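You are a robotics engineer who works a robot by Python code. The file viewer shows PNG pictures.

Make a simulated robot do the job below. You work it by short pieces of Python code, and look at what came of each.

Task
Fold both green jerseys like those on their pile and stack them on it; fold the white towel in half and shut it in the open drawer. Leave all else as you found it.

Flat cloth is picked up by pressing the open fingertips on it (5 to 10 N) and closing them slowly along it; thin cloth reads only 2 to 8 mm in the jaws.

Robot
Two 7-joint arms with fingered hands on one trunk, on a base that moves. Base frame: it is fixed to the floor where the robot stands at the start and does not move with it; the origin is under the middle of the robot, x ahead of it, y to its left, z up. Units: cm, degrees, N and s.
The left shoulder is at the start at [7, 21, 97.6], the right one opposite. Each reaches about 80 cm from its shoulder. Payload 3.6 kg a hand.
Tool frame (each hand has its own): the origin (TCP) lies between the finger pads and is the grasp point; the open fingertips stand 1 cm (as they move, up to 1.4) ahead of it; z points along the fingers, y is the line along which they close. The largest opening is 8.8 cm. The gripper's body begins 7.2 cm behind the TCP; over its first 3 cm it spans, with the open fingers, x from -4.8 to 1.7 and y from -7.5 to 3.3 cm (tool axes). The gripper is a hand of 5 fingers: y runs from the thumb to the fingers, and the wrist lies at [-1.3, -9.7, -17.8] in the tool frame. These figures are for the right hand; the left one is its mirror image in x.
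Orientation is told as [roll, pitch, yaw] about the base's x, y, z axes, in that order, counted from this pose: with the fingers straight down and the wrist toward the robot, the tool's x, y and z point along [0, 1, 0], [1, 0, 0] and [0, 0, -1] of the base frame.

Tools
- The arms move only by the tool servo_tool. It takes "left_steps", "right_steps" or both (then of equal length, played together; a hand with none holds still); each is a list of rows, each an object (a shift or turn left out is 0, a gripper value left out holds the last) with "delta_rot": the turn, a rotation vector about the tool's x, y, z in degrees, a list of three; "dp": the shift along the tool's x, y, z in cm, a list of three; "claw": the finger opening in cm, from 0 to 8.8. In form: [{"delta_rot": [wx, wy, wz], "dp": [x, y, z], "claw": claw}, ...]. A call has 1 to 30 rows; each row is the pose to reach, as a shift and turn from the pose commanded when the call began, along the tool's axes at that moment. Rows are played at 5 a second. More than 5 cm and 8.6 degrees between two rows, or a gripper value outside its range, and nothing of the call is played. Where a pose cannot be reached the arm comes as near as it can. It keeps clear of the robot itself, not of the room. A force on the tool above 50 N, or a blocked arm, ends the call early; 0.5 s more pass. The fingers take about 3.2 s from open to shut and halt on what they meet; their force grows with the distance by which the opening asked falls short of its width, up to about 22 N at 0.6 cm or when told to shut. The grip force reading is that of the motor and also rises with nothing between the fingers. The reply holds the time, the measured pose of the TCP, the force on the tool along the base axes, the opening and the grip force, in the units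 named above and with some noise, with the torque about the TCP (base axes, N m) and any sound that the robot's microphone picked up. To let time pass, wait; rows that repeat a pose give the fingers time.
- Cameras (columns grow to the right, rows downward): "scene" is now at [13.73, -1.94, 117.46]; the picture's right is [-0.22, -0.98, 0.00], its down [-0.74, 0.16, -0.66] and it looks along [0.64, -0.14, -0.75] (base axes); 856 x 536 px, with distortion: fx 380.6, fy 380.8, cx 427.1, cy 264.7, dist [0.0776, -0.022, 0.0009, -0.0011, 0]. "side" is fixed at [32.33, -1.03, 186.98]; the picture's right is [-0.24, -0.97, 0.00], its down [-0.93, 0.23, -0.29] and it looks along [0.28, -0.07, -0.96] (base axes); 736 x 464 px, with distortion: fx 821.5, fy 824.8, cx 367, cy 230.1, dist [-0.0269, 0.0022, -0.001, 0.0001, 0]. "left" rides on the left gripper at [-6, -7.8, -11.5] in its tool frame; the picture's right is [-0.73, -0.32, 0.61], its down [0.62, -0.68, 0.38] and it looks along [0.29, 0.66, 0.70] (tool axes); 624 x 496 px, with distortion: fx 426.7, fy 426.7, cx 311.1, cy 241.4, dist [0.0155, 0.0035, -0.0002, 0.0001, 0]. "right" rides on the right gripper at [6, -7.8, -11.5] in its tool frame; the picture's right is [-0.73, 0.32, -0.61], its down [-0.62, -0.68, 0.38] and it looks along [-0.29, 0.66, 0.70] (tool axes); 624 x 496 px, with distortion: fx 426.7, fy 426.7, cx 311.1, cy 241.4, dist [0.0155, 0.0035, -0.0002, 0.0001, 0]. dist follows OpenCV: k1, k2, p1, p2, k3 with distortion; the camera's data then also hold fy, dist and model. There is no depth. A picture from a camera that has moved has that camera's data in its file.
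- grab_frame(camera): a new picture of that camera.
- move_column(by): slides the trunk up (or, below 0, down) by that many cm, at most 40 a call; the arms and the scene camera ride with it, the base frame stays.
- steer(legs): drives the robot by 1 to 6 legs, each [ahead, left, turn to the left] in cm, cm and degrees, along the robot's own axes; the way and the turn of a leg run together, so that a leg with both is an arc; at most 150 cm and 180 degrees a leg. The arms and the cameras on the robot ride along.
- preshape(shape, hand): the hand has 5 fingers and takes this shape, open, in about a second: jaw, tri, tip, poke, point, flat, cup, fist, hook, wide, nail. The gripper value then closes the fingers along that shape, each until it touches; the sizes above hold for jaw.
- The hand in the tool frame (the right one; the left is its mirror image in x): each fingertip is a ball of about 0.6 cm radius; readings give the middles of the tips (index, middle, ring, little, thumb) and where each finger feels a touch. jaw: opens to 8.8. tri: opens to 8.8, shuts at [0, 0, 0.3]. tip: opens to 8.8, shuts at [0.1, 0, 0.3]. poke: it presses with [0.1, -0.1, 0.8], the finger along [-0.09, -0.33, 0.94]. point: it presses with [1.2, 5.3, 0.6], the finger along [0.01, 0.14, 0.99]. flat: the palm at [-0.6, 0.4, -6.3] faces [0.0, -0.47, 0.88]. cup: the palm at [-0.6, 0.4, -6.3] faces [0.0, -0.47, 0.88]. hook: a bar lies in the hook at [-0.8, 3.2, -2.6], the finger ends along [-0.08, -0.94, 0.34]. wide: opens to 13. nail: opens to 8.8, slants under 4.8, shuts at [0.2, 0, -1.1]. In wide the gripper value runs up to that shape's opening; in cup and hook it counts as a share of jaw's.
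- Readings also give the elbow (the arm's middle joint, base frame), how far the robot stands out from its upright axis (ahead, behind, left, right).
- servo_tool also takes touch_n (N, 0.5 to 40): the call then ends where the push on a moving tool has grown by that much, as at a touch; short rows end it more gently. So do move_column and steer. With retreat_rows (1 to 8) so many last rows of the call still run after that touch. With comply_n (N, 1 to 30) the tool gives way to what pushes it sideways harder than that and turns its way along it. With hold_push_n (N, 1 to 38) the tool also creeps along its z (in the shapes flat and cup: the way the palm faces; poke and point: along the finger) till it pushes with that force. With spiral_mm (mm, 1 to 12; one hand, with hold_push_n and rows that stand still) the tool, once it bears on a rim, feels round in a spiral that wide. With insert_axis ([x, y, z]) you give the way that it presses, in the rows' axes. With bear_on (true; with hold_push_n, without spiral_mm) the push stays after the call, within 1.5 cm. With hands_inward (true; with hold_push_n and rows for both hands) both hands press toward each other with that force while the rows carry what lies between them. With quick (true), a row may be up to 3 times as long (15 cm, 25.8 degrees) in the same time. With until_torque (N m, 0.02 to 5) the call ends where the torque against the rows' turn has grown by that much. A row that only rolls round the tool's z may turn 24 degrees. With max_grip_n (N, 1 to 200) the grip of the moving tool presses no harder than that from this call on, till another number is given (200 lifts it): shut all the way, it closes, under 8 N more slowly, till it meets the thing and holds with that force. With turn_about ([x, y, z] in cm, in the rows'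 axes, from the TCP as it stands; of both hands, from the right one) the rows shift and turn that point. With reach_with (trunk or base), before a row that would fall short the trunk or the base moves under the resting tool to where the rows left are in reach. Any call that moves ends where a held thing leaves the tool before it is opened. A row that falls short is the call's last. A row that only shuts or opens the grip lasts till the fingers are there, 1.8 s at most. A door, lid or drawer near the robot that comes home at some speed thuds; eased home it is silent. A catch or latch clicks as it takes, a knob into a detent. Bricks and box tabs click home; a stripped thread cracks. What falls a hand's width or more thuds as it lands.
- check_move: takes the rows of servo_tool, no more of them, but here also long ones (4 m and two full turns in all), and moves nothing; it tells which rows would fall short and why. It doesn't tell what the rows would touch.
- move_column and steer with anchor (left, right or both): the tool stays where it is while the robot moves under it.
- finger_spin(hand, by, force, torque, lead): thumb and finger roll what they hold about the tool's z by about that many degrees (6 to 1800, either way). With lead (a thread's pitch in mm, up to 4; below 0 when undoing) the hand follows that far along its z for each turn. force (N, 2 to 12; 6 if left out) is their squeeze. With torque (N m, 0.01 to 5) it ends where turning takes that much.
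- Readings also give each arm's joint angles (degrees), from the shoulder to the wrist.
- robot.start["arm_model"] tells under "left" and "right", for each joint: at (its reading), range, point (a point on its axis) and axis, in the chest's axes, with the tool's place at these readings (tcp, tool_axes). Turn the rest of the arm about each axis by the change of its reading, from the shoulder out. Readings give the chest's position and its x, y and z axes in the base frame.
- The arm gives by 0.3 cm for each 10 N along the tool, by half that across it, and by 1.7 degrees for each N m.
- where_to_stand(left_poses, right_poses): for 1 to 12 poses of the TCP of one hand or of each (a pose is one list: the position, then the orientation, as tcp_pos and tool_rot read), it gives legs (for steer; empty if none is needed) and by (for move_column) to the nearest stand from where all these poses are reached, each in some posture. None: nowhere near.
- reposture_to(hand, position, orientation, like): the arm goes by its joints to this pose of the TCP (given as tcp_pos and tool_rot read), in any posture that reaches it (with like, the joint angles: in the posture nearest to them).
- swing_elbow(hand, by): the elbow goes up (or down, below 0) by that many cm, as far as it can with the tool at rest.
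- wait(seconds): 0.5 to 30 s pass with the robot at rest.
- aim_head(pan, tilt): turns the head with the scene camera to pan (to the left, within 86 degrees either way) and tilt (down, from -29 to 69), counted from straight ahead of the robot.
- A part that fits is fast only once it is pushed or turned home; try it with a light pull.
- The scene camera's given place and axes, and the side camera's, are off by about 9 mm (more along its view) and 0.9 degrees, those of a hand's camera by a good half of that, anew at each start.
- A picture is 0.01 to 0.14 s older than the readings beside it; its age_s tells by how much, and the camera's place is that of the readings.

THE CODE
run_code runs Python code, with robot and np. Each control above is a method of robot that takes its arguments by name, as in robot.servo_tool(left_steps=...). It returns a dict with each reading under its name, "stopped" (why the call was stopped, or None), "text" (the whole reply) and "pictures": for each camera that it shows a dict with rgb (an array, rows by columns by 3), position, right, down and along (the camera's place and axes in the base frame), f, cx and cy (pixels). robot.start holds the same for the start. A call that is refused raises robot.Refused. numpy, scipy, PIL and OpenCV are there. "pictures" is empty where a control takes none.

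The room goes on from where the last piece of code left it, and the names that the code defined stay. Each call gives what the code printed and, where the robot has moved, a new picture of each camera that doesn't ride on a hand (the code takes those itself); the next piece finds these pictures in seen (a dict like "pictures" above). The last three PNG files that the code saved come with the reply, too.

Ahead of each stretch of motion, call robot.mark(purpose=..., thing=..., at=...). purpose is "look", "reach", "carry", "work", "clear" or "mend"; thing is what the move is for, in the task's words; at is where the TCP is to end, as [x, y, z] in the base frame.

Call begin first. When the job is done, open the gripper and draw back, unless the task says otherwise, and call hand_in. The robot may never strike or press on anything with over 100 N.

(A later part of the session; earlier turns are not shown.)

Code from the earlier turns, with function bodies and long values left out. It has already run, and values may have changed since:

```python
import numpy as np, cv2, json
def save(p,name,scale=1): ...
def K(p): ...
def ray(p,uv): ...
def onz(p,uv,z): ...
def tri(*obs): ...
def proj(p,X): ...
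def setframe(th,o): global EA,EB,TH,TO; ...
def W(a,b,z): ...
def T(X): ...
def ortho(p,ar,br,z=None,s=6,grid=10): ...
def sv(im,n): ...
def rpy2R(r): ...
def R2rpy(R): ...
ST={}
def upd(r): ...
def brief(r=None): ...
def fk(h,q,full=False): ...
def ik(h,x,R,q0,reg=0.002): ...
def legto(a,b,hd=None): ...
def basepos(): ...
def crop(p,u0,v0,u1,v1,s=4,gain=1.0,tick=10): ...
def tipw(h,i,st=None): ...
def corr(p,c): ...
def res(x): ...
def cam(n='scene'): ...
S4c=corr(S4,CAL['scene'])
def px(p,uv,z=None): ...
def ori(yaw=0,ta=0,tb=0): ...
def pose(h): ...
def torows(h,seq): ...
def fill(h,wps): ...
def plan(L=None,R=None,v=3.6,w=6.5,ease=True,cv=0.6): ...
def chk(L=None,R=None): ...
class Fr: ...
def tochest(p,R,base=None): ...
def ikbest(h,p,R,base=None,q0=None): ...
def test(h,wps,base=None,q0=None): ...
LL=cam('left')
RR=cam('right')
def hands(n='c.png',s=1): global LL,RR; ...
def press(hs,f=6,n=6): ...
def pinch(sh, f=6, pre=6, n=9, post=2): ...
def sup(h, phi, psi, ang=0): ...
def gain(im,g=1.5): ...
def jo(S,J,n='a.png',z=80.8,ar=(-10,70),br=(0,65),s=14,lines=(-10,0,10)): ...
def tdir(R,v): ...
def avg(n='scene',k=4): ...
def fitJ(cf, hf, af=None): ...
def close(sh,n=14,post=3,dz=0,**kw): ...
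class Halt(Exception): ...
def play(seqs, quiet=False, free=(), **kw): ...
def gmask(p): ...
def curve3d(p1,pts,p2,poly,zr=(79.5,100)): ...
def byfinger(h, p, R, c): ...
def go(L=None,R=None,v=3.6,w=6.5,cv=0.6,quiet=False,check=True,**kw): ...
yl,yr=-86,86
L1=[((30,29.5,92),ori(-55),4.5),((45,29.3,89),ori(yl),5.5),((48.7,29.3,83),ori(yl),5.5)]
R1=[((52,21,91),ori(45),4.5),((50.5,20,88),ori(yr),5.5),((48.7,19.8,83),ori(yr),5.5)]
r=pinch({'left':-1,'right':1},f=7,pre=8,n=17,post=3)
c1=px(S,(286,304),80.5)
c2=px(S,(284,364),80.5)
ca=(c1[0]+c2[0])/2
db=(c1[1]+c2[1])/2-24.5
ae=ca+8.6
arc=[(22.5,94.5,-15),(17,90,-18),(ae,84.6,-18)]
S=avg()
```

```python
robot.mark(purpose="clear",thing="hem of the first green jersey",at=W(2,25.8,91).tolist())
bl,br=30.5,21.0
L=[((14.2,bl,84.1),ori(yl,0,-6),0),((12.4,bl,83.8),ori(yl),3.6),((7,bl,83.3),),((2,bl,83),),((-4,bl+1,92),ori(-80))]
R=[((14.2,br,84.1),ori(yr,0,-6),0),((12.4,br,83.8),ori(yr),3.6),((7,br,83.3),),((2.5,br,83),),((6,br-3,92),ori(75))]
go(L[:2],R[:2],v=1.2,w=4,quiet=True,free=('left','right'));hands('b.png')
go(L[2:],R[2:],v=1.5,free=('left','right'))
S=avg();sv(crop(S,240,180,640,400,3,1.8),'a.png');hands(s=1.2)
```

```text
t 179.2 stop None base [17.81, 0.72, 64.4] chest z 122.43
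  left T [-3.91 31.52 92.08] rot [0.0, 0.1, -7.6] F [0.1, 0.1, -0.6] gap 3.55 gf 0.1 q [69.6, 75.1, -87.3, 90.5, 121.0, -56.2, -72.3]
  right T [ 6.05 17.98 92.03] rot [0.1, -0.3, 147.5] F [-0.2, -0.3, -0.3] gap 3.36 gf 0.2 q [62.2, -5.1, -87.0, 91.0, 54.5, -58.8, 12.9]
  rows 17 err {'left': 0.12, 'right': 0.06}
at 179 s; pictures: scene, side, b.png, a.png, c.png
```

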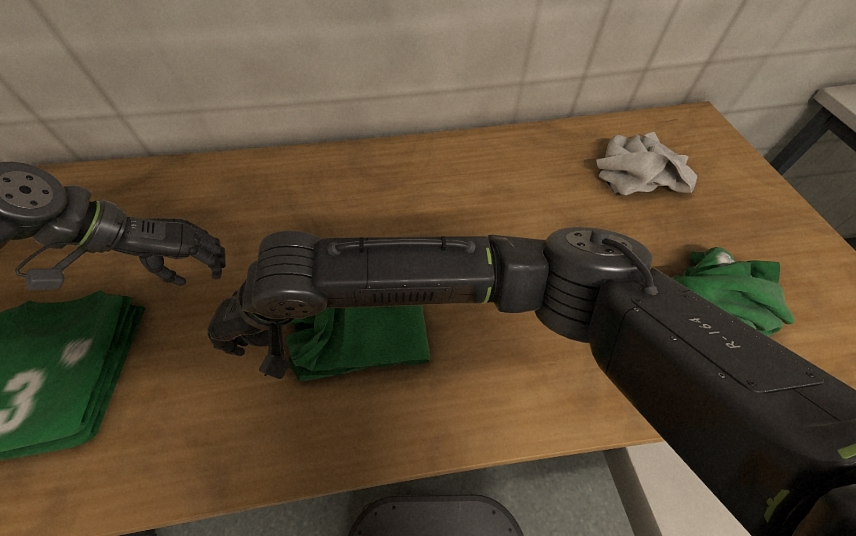

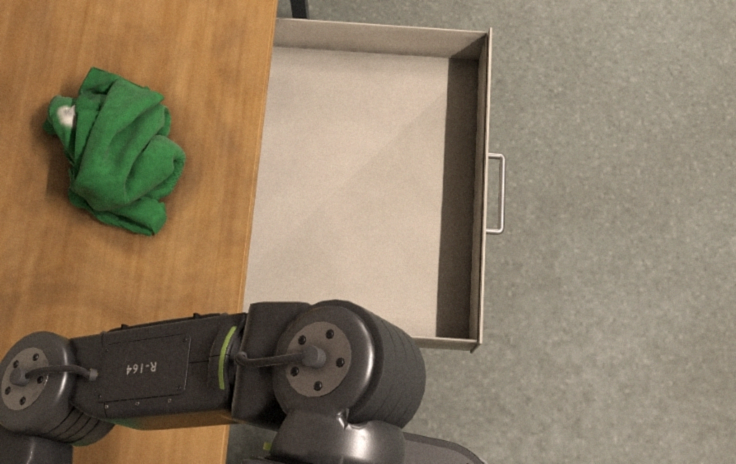

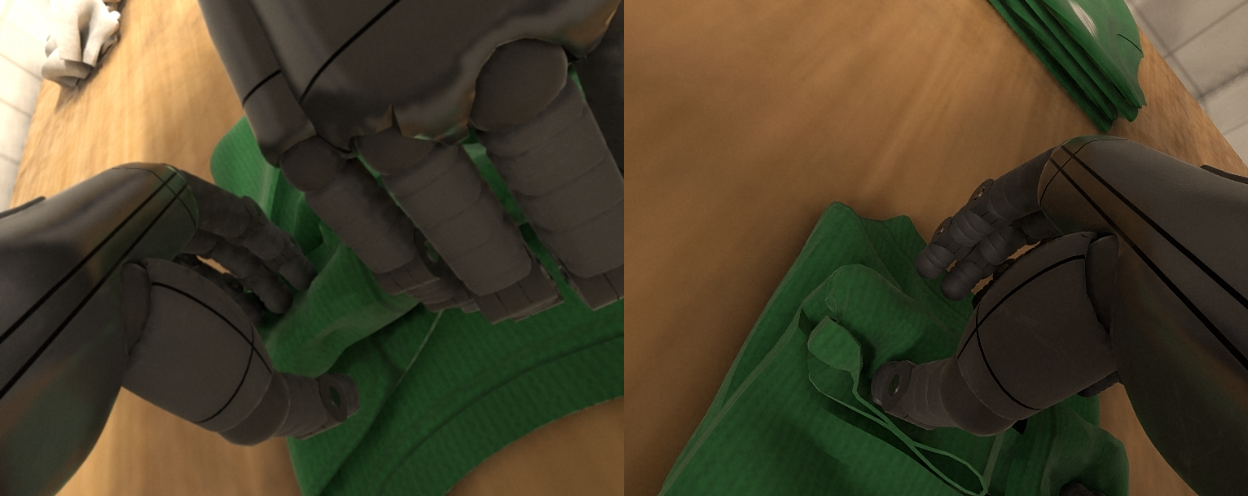

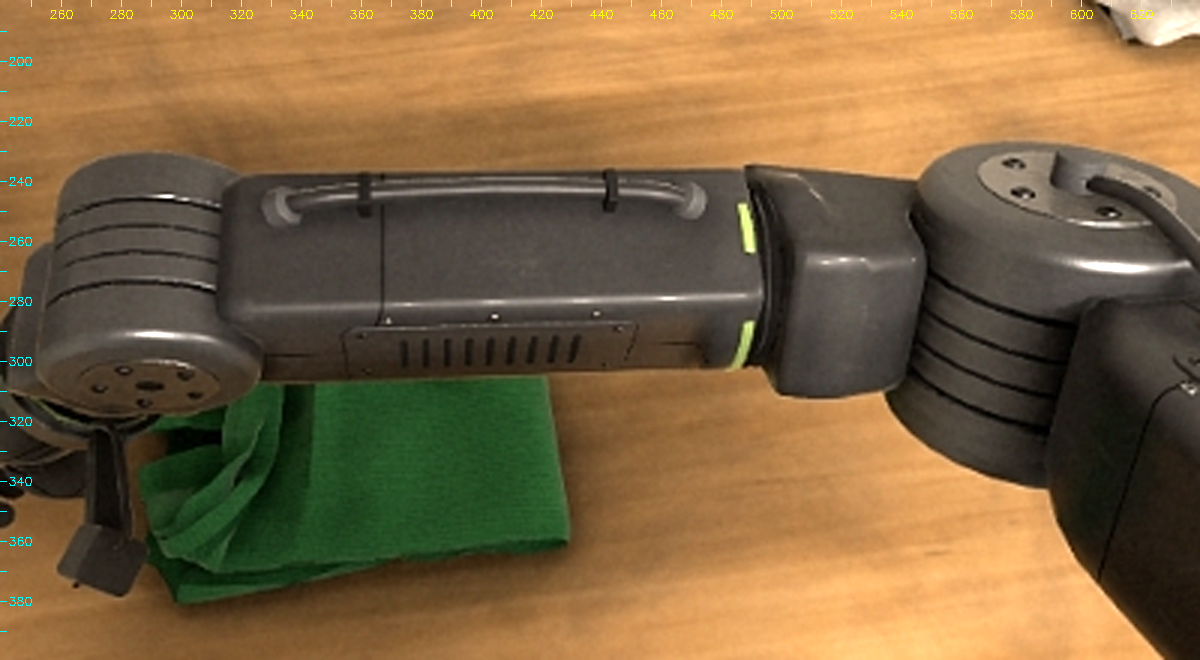

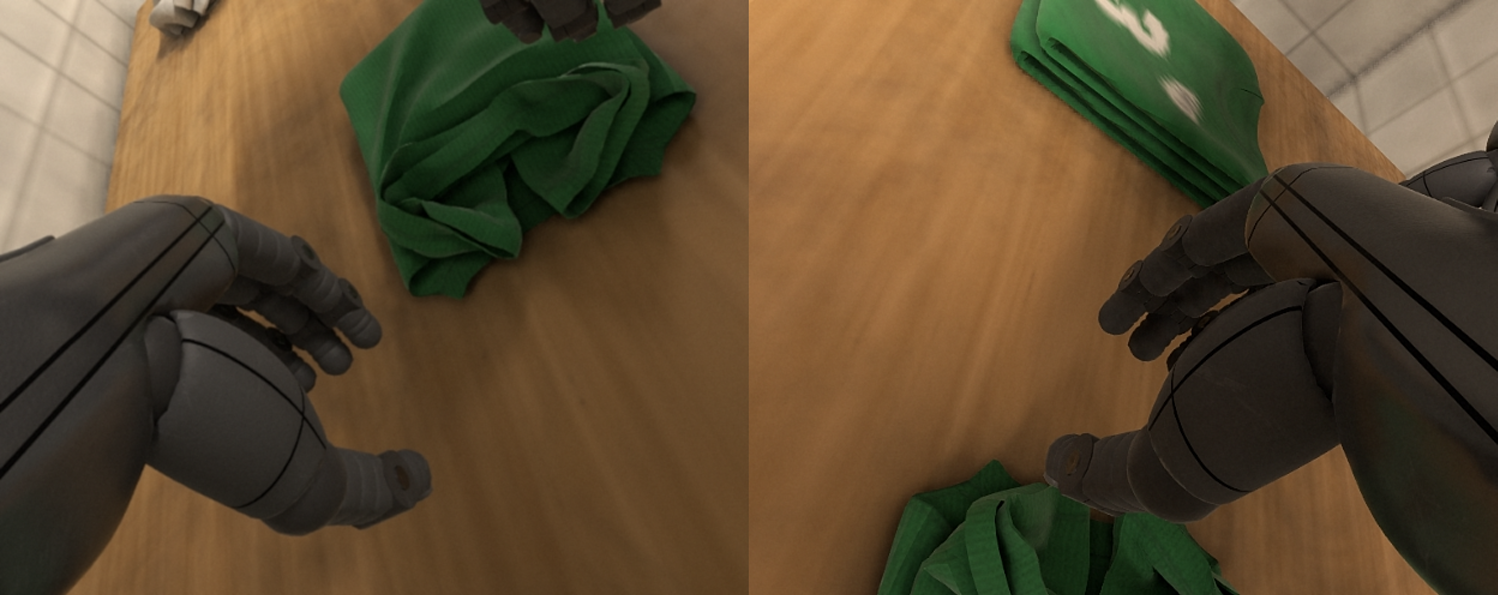

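```python
robot.mark(purpose="mend",thing="brush the hem of the first jersey flat",at=W(22,24.5,84).tolist())
go(R=[((16,21,92.5),ori(80),1.5),((23,24.3,87),ori(86),.7)],v=2.6,free=('right',))
LLo=LL
S=avg();sv(crop(S,240,220,480,400,5,1.8),'a.png');hands(s=1.4)
```

```text
t 181.7 stop None base [17.81, 0.72, 64.4] chest z 122.41
  left T [-3.89 31.52 92.08] rot [0.0, 0.1, -7.6] F [-0.2, 0.2, -0.5] gap 3.55 gf 0.0 q [69.6, 75.2, -87.2, 90.5, 121.2, -56.3, -72.4]
  right T [23.03 24.27 87.01] rot [0.1, -0.1, 158.3] F [-0.5, 0.2, 0.1] gap 0.74 gf 0.2 q [60.7, 19.4, -84.3, 91.5, 79.1, -52.5, -28.4]
  rows 10 err {'right': 0.04}
at 182 s; pictures: scene, side, a.png, c.png
```

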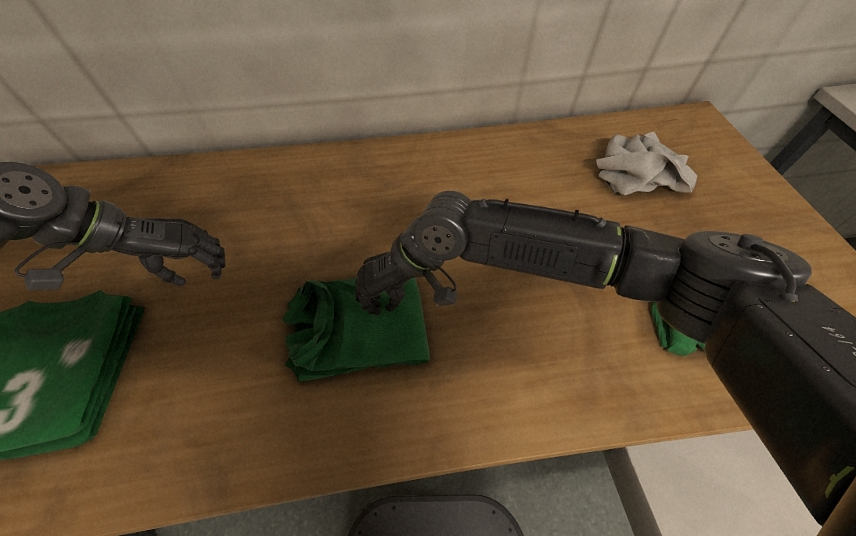

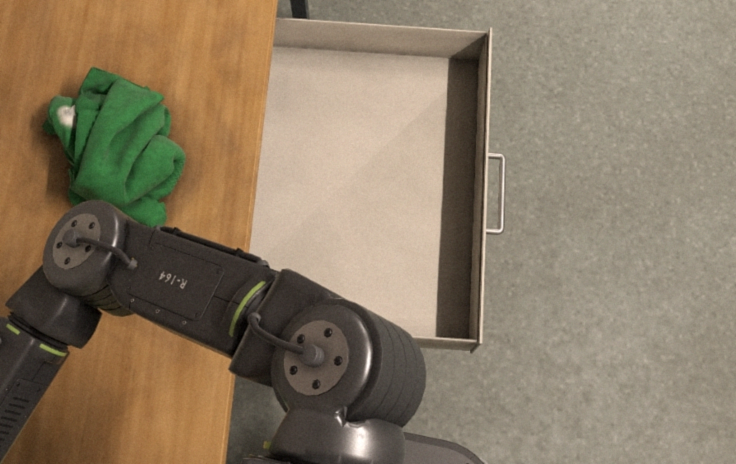

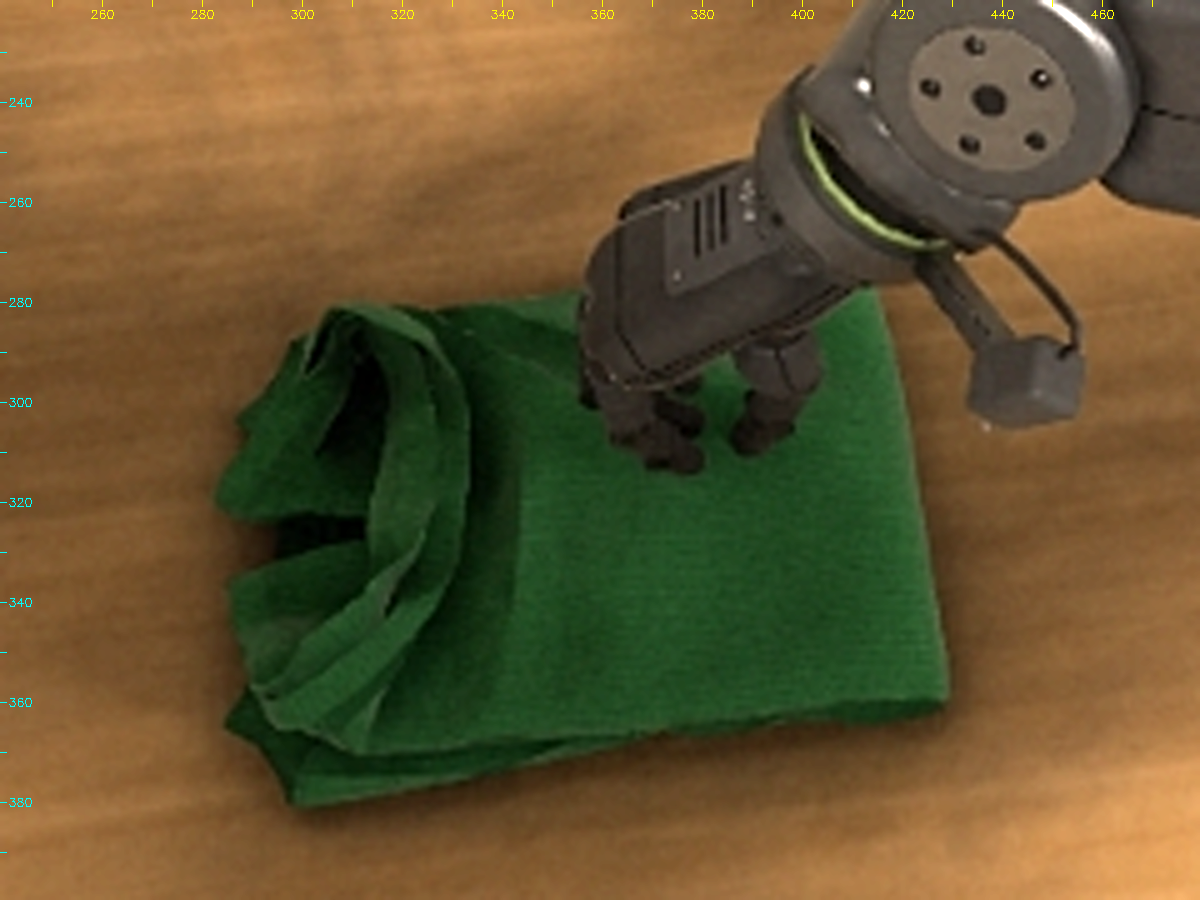

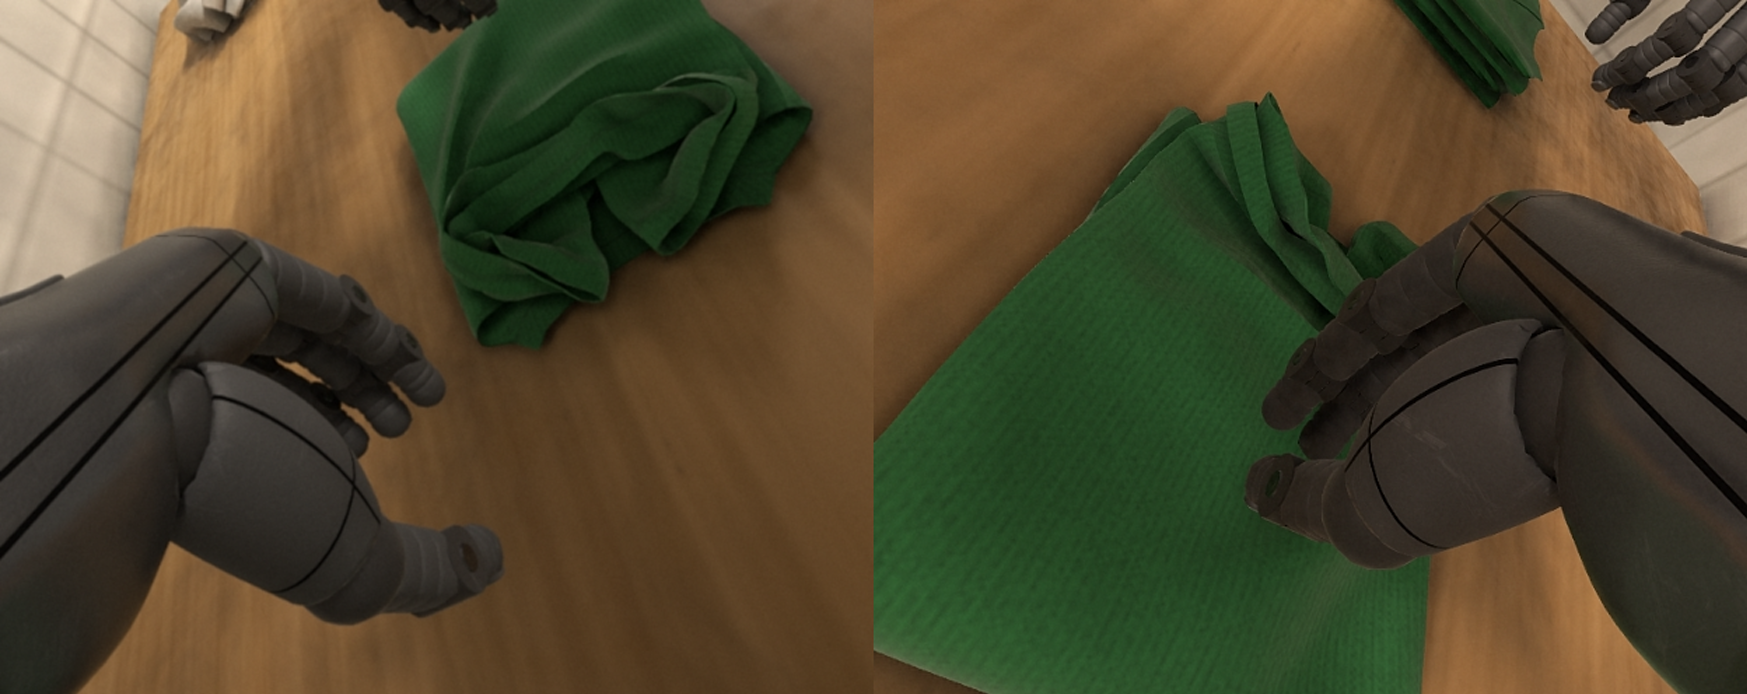

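```python
go(R=[((18.5,24.3,83.9),),((14,24.3,83.3),),((8,24.3,82.8),),((3,24.3,82.6),),((1.5,22,86),ori(78)),((12,17,93),ori(66)),((30,16,95),ori(55),4)],v=1.7,free=('right',))
S=avg();sv(crop(S,240,220,480,400,5,1.8),'a.png');hands(s=1.4)
```

```text
t 190.1 stop None base [17.81, 0.72, 64.4] chest z 122.42
  left T [-3.88 31.51 92.09] rot [0.0, 0.1, -7.6] F [-0.1, -0.4, -0.2] gap 3.55 gf 0.0 q [72.5, 75.1, -90.9, 90.3, 122.3, -55.6, -73.1]
  right T [29.99 15.95 94.98] rot [0.1, -0.1, 127.2] F [-0.6, 0.0, -0.3] gap 3.96 gf 0.0 q [66.2, 40.2, -86.8, 132.5, 49.0, -60.8, 33.1]
  rows 36 err {'right': 0.06}
at 190 s; pictures: scene, side, a.png, c.png
```

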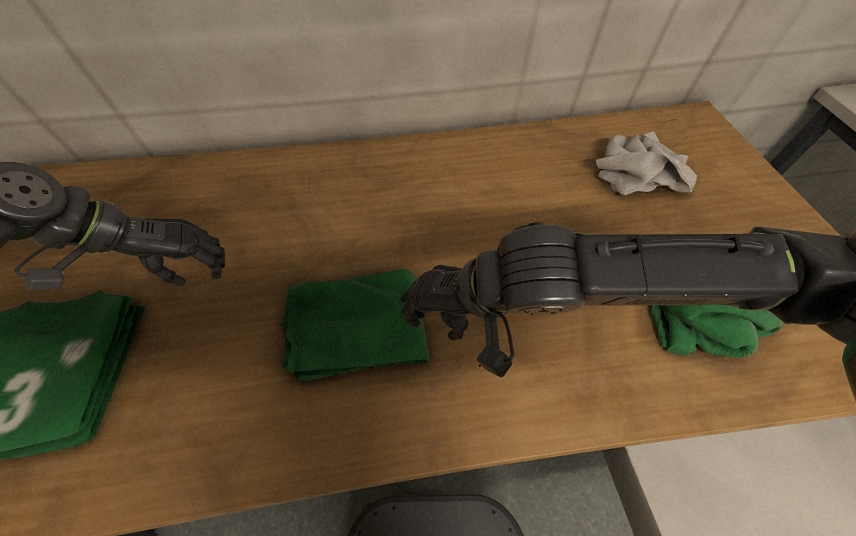

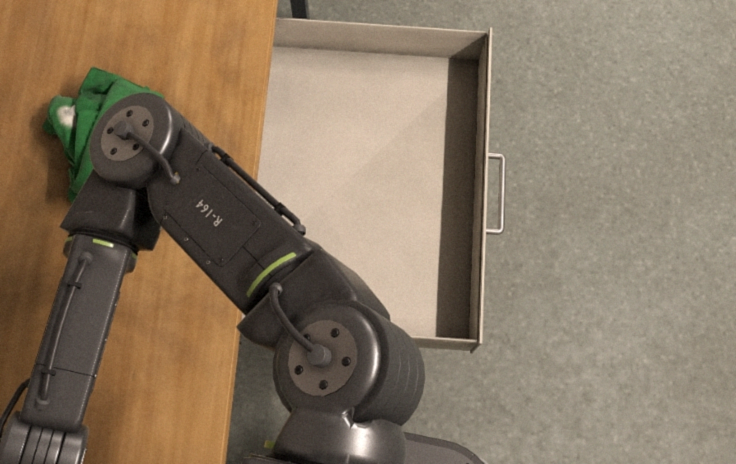

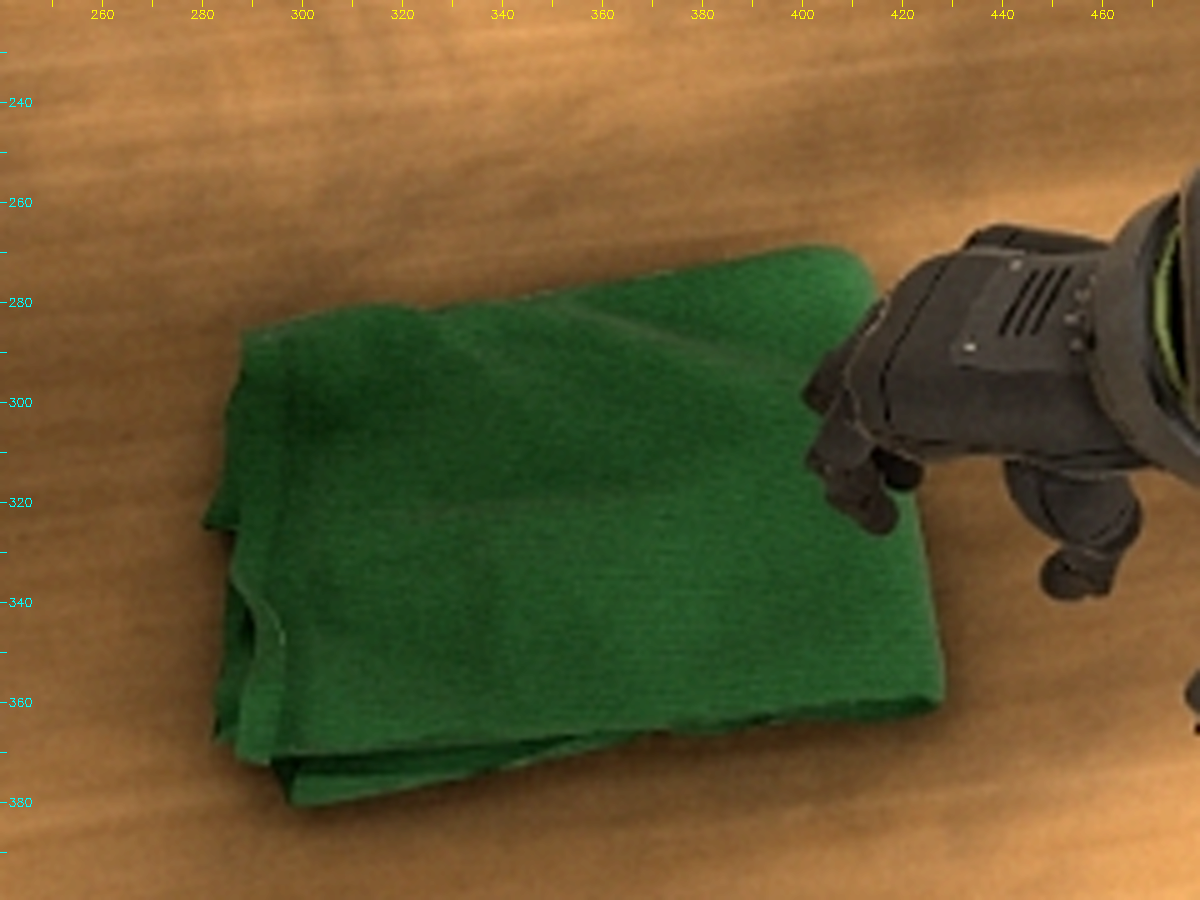

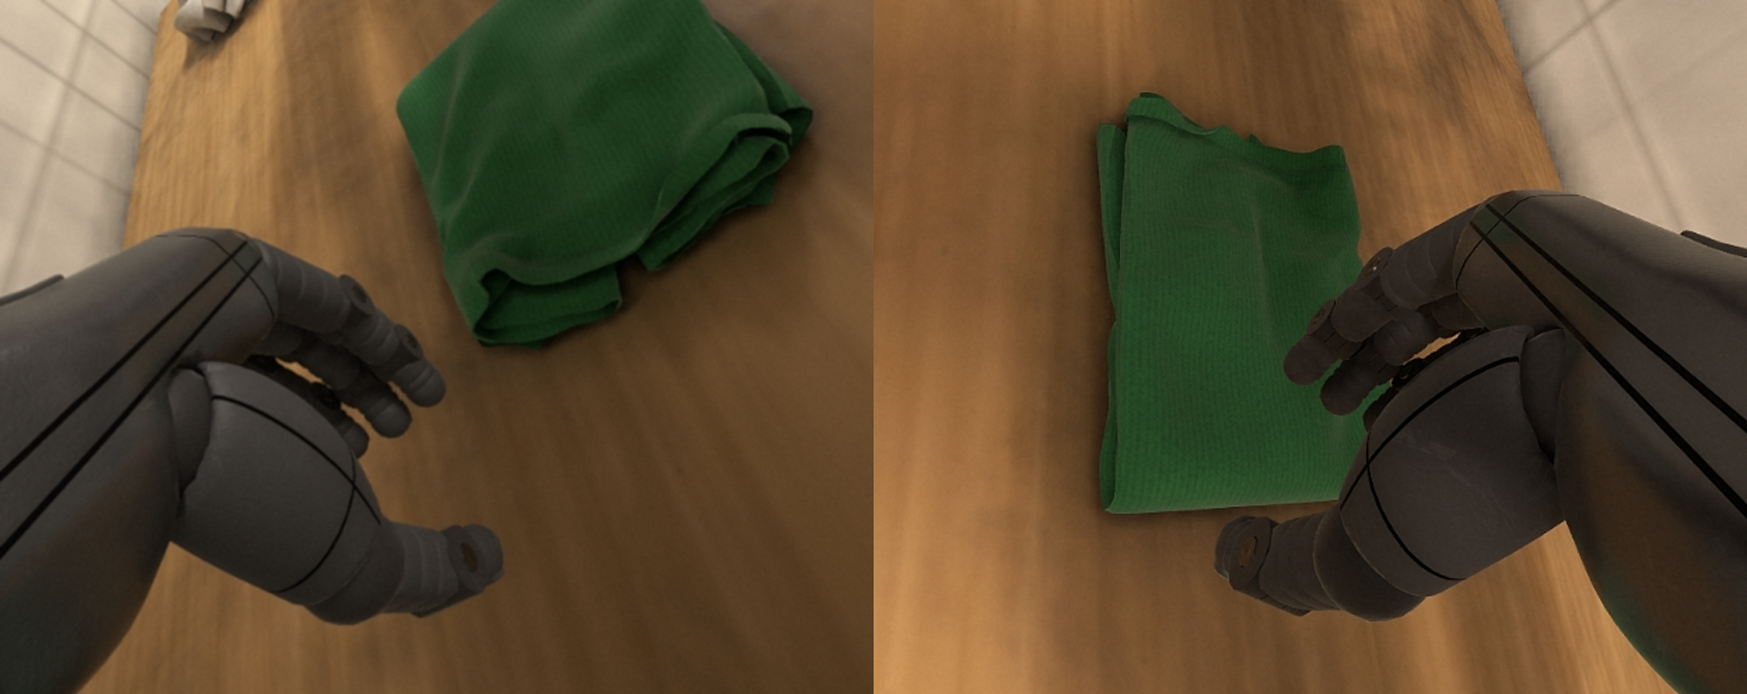

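```python
print('U near',T(tri((S,(428,359)),(RR,(1112/1.4-624,512/1.4)))[0]),'U far',T(tri((S,(410,271)),(LL,(398/1.4,100/1.4)))[0]))
print('hem near',T(tri((S,(287.5,371)),(RR,(1130/1.4-624,100/1.4)))[0]),'hem far',T(tri((S,(288.5,286)),(RR,(1343/1.4-624,147/1.4)))[0]))
sv(gain(ortho(S,(-50,40),(5,45),z=82,s=14,grid=5)),'a.png')
sv(gain(ortho(S4c,(-50,-10),(5,45),z=83,s=20,grid=5)),'b.png')
base=(24.9,-19.7,-8,122.3)
test('left',[((26.5,24.8,82),ori(-90,0,14)),((24,24.8,81.5),ori(-90,0,22)),((15,25,100),ori(-88,0,0)),((-5,30,108),ori(-50)),((-31,36,108),ori(0)),((-31,25,98),ori(0,15)),((-31,17,86),ori(0,35))],base)
base=(0,-22,0,124)
test('left',[((-31,36,108),ori(0)),((-31,25,98),ori(0,15)),((-31,17,86),ori(0,35)),((-31,10,86),ori(0,35))],base)
```

```text
U near [29.02 17.63 79.13] U far [28.12 34.04 82.32]
hem near [ 6.62 18.36 81.84] hem far [ 6.78 32.29 84.79]
left [26.5 24.8 82. ] [ 67.  31. -98.  95.  75. -51. -17.] err 0.0 0.0 margin 30
left [24.  24.8 81.5] [  70.   30. -102.   95.   74.  -56.  -14.] err 0.0 0.0 margin 25
left [ 15  25 100] [ 82.  64. -89. 117. 103. -54. -34.] err 0.0 0.0 margin 27
left [ -5  30 108] [ 88.  88. -82. 109. 106. -62. -24.] err 0.0 0.0 margin 19
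left [-31  36 108] [ 88.  88. -81.  71.  94. -60. -11.] err 0.0 0.0 margin 21
left [-31  25  98] [  84.  114. -104.   97.  110.  -20.  -24.] err 0.0 0.0 margin 33
left [-31  17  86] [  25.   97. -105.   88.   92.   61.    8.] err 0.0 0.0 margin 20
left [-31  36 108] [ 101.   63. -101.  100.   70.  -59.   43.] err 0.0 0.0 margin 22
left [-31  25  98] [ 67.  84. -90. 130.  20. -48.  76.] err 0.0 0.0 margin 14
left [-31  17  86] [  8.  77. -71. 122. -57. -57. 124.] err 0.0 0.0 margin 22
left [-31  10  86] [-25.  79. -48. 127. -68. -62. 127.] err 0.0 0.0 margin 17
at 190 s; pictures: a.png, b.png
```

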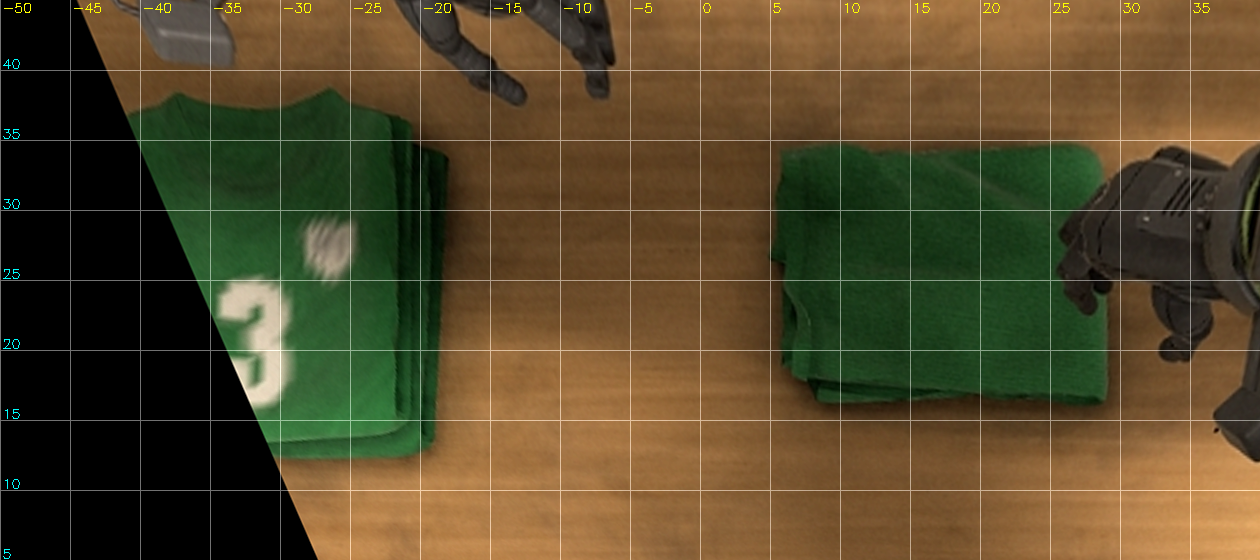

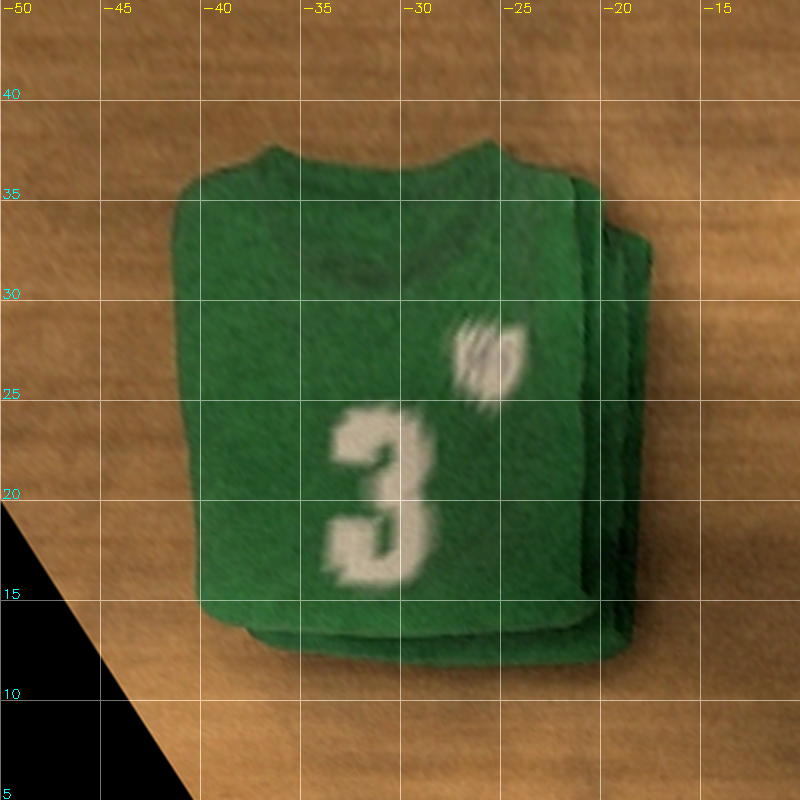

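```python
robot.mark(purpose="reach",thing="folded first green jersey",at=W(24,24.6,81.5).tolist())
def scoop_pose(h,fa,fb,R,c,zf=80.62):
    return byfinger(h,(fa,fb,zf),R,c)
Rl=ori(-90,0,14);p0=scoop_pose('left',30.2,25.4,Rl,6.0)
print(p0)
L=[((12,28,93),ori(-86,0,5),5),(p0+[0,0,6],Rl,6),(p0,Rl,6)]
R=[((42,14,98),ori(45),4.5),((52,13,100),ori(35)),((54,13,100),ori(33))]
go(L,R,v=2.8,free=('left','right'));hands(s=1.4)
```

```text
[26.78 24.5  81.78]
t 194.8 stop None base [17.81, 0.72, 64.4] chest z 122.33
  left T [26.95 24.55 81.9 ] rot [0.0, 14.0, -17.5] F [-0.5, -0.8, 6.5] gap 6.12 gf 0.1 q [71.4, 30.3, -104.0, 96.2, 75.8, -46.7, -13.5]
  right T [54.08 13.01 99.94] rot [0.2, 0.2, 105.7] F [-0.3, 0.0, 0.4] gap 4.42 gf 0.0 q [69.0, 91.7, -80.3, 141.0, 74.3, -46.1, 12.1]
  rows 16 err {'left': 0.21, 'right': 0.1}
at 195 s; pictures: scene, side, c.png
```

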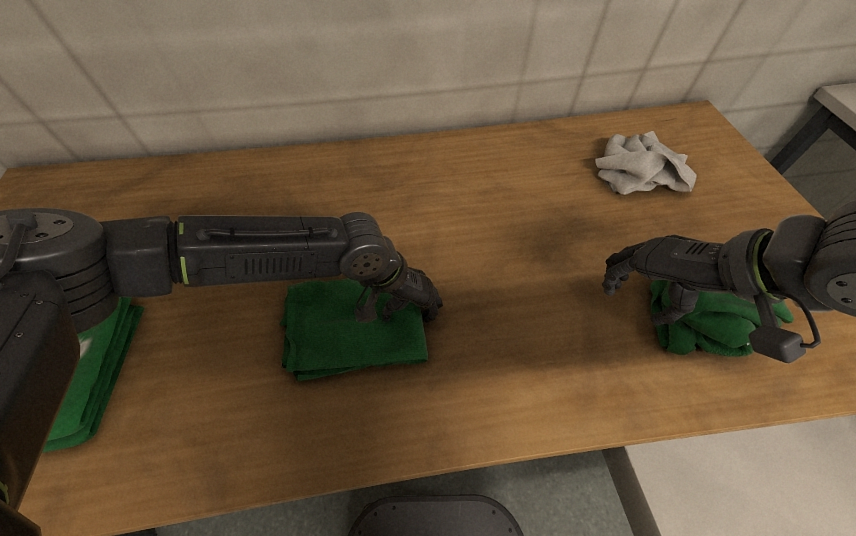

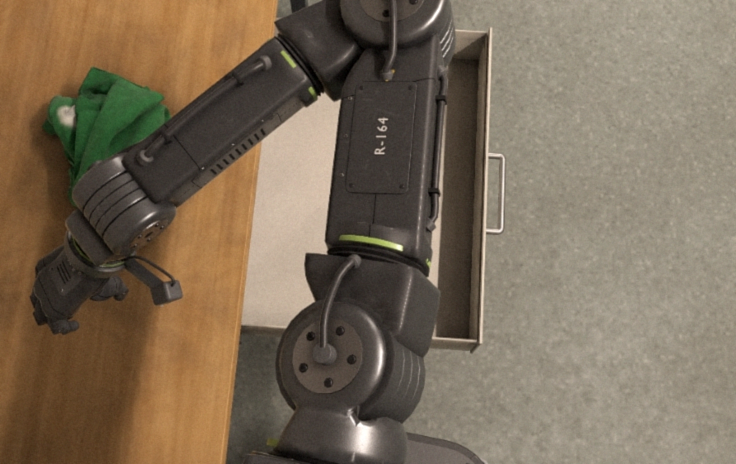

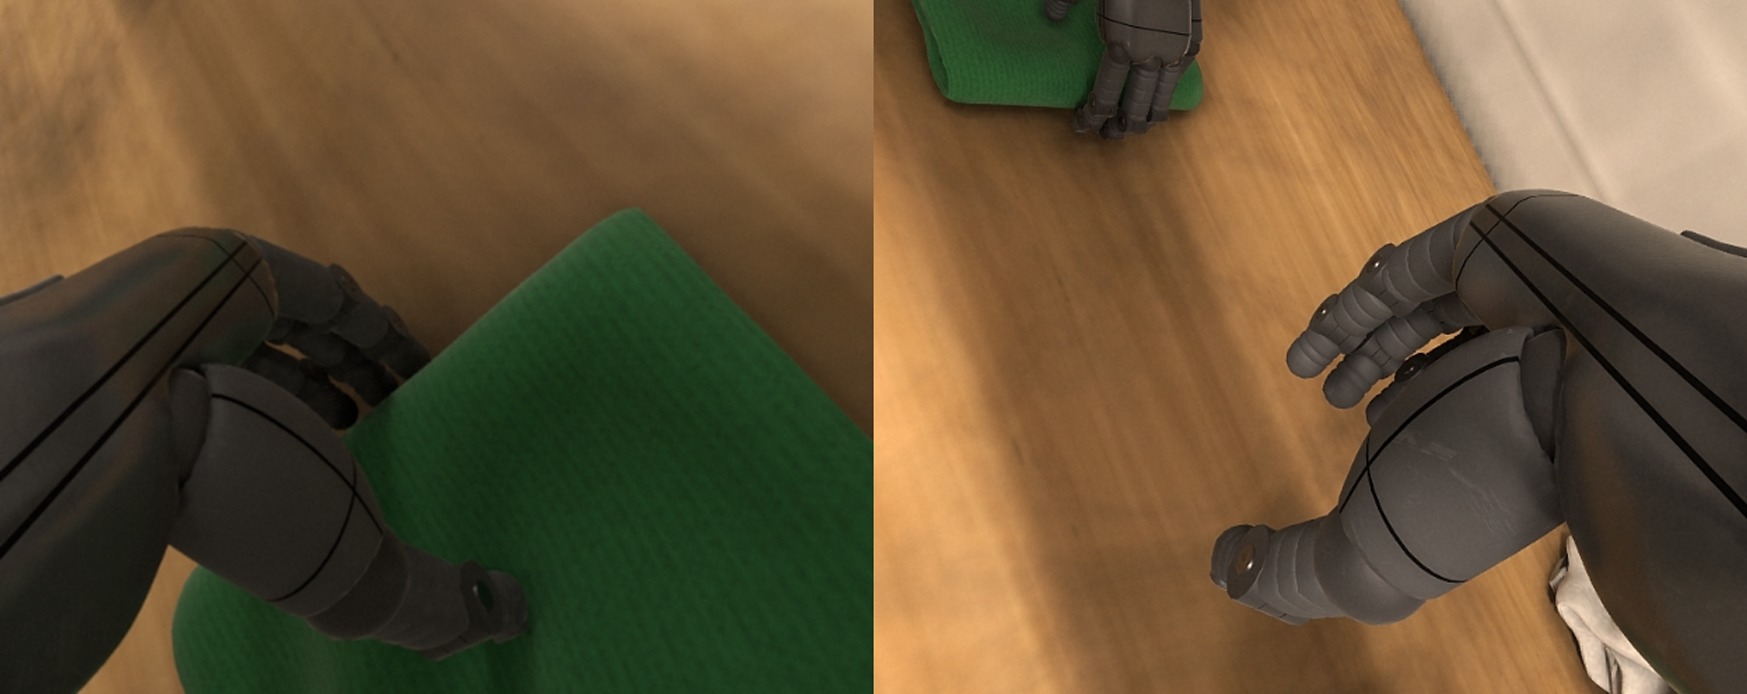

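```python
seq=[]
n=18
for i in range(1,n+1):
    u=i/n;c=6*(1-u);ce=max(c,1.0);tb=14+10*u;R_=ori(-90,0,tb)
    fa=23.3+(ce+1.2)*np.cos(np.radians(tb))
    seq.append((scoop_pose('left',fa,25.4,R_,ce,80.8),R_,c))
seq+=[seq[-1]]*4
play({'left':seq},free=('left',));print(ST['left_fingertips']);hands('b.png',s=1.4)
assert ST['left_gripper_force']>10
robot.mark(purpose="carry",thing="folded first green jersey",at=W(-30.7,15,86).tolist())
p,_=pose('left')
go(L=[(p+[-.5,0,4],ori(-90,0,20)),(p+[-3,0,9],ori(-90,0,14))],v=1.6)
S=avg();sv(crop(S,240,220,480,400,5,1.8),'a.png');hands(s=1.4)
```

```text
t 199.4 stop None base [17.81, 0.72, 64.4] chest z 122.33
  left T [24.45 24.52 81.45] rot [-0.2, 24.2, -17.5] F [1.4, 0.4, 2.0] gap 0.74 gf 21.9 q [73.5, 28.2, -106.5, 95.3, 74.6, -55.3, -10.4]
  right T [54.09 13.04 99.93] rot [0.2, 0.2, 105.7] F [-0.1, -0.1, -0.2] gap 4.42 gf 0.1 q [69.0, 91.7, -80.3, 141.1, 74.3, -46.1, 12.1]
  rows 22 err {'left': 0.08}
[[-0.8, 1.11, 0.33], [0.87, 0.97, 0.23], [2.39, 0.6, 0.0], [3.62, 0.69, -1.0], [-0.22, -0.52, 0.01]]
t 202.8 stop None base [17.81, 0.72, 64.4] chest z 122.43
  left T [21.2  24.47 90.34] rot [0.1, 14.2, -17.3] F [0.7, -0.7, -1.4] gap 0.26 gf 22.4 q [80.6, 43.8, -101.6, 110.5, 82.9, -53.4, -15.5]
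  right T [54.06 13.05 99.94] rot [0.2, 0.2, 105.7] F [-0.4, -0.2, -0.1] gap 4.42 gf 0.0 q [68.8, 91.7, -80.4, 141.0, 74.1, -46.0, 12.1]
  rows 9 err {'left': 0.27}
at 203 s; pictures: scene, side, b.png, a.png, c.png
```

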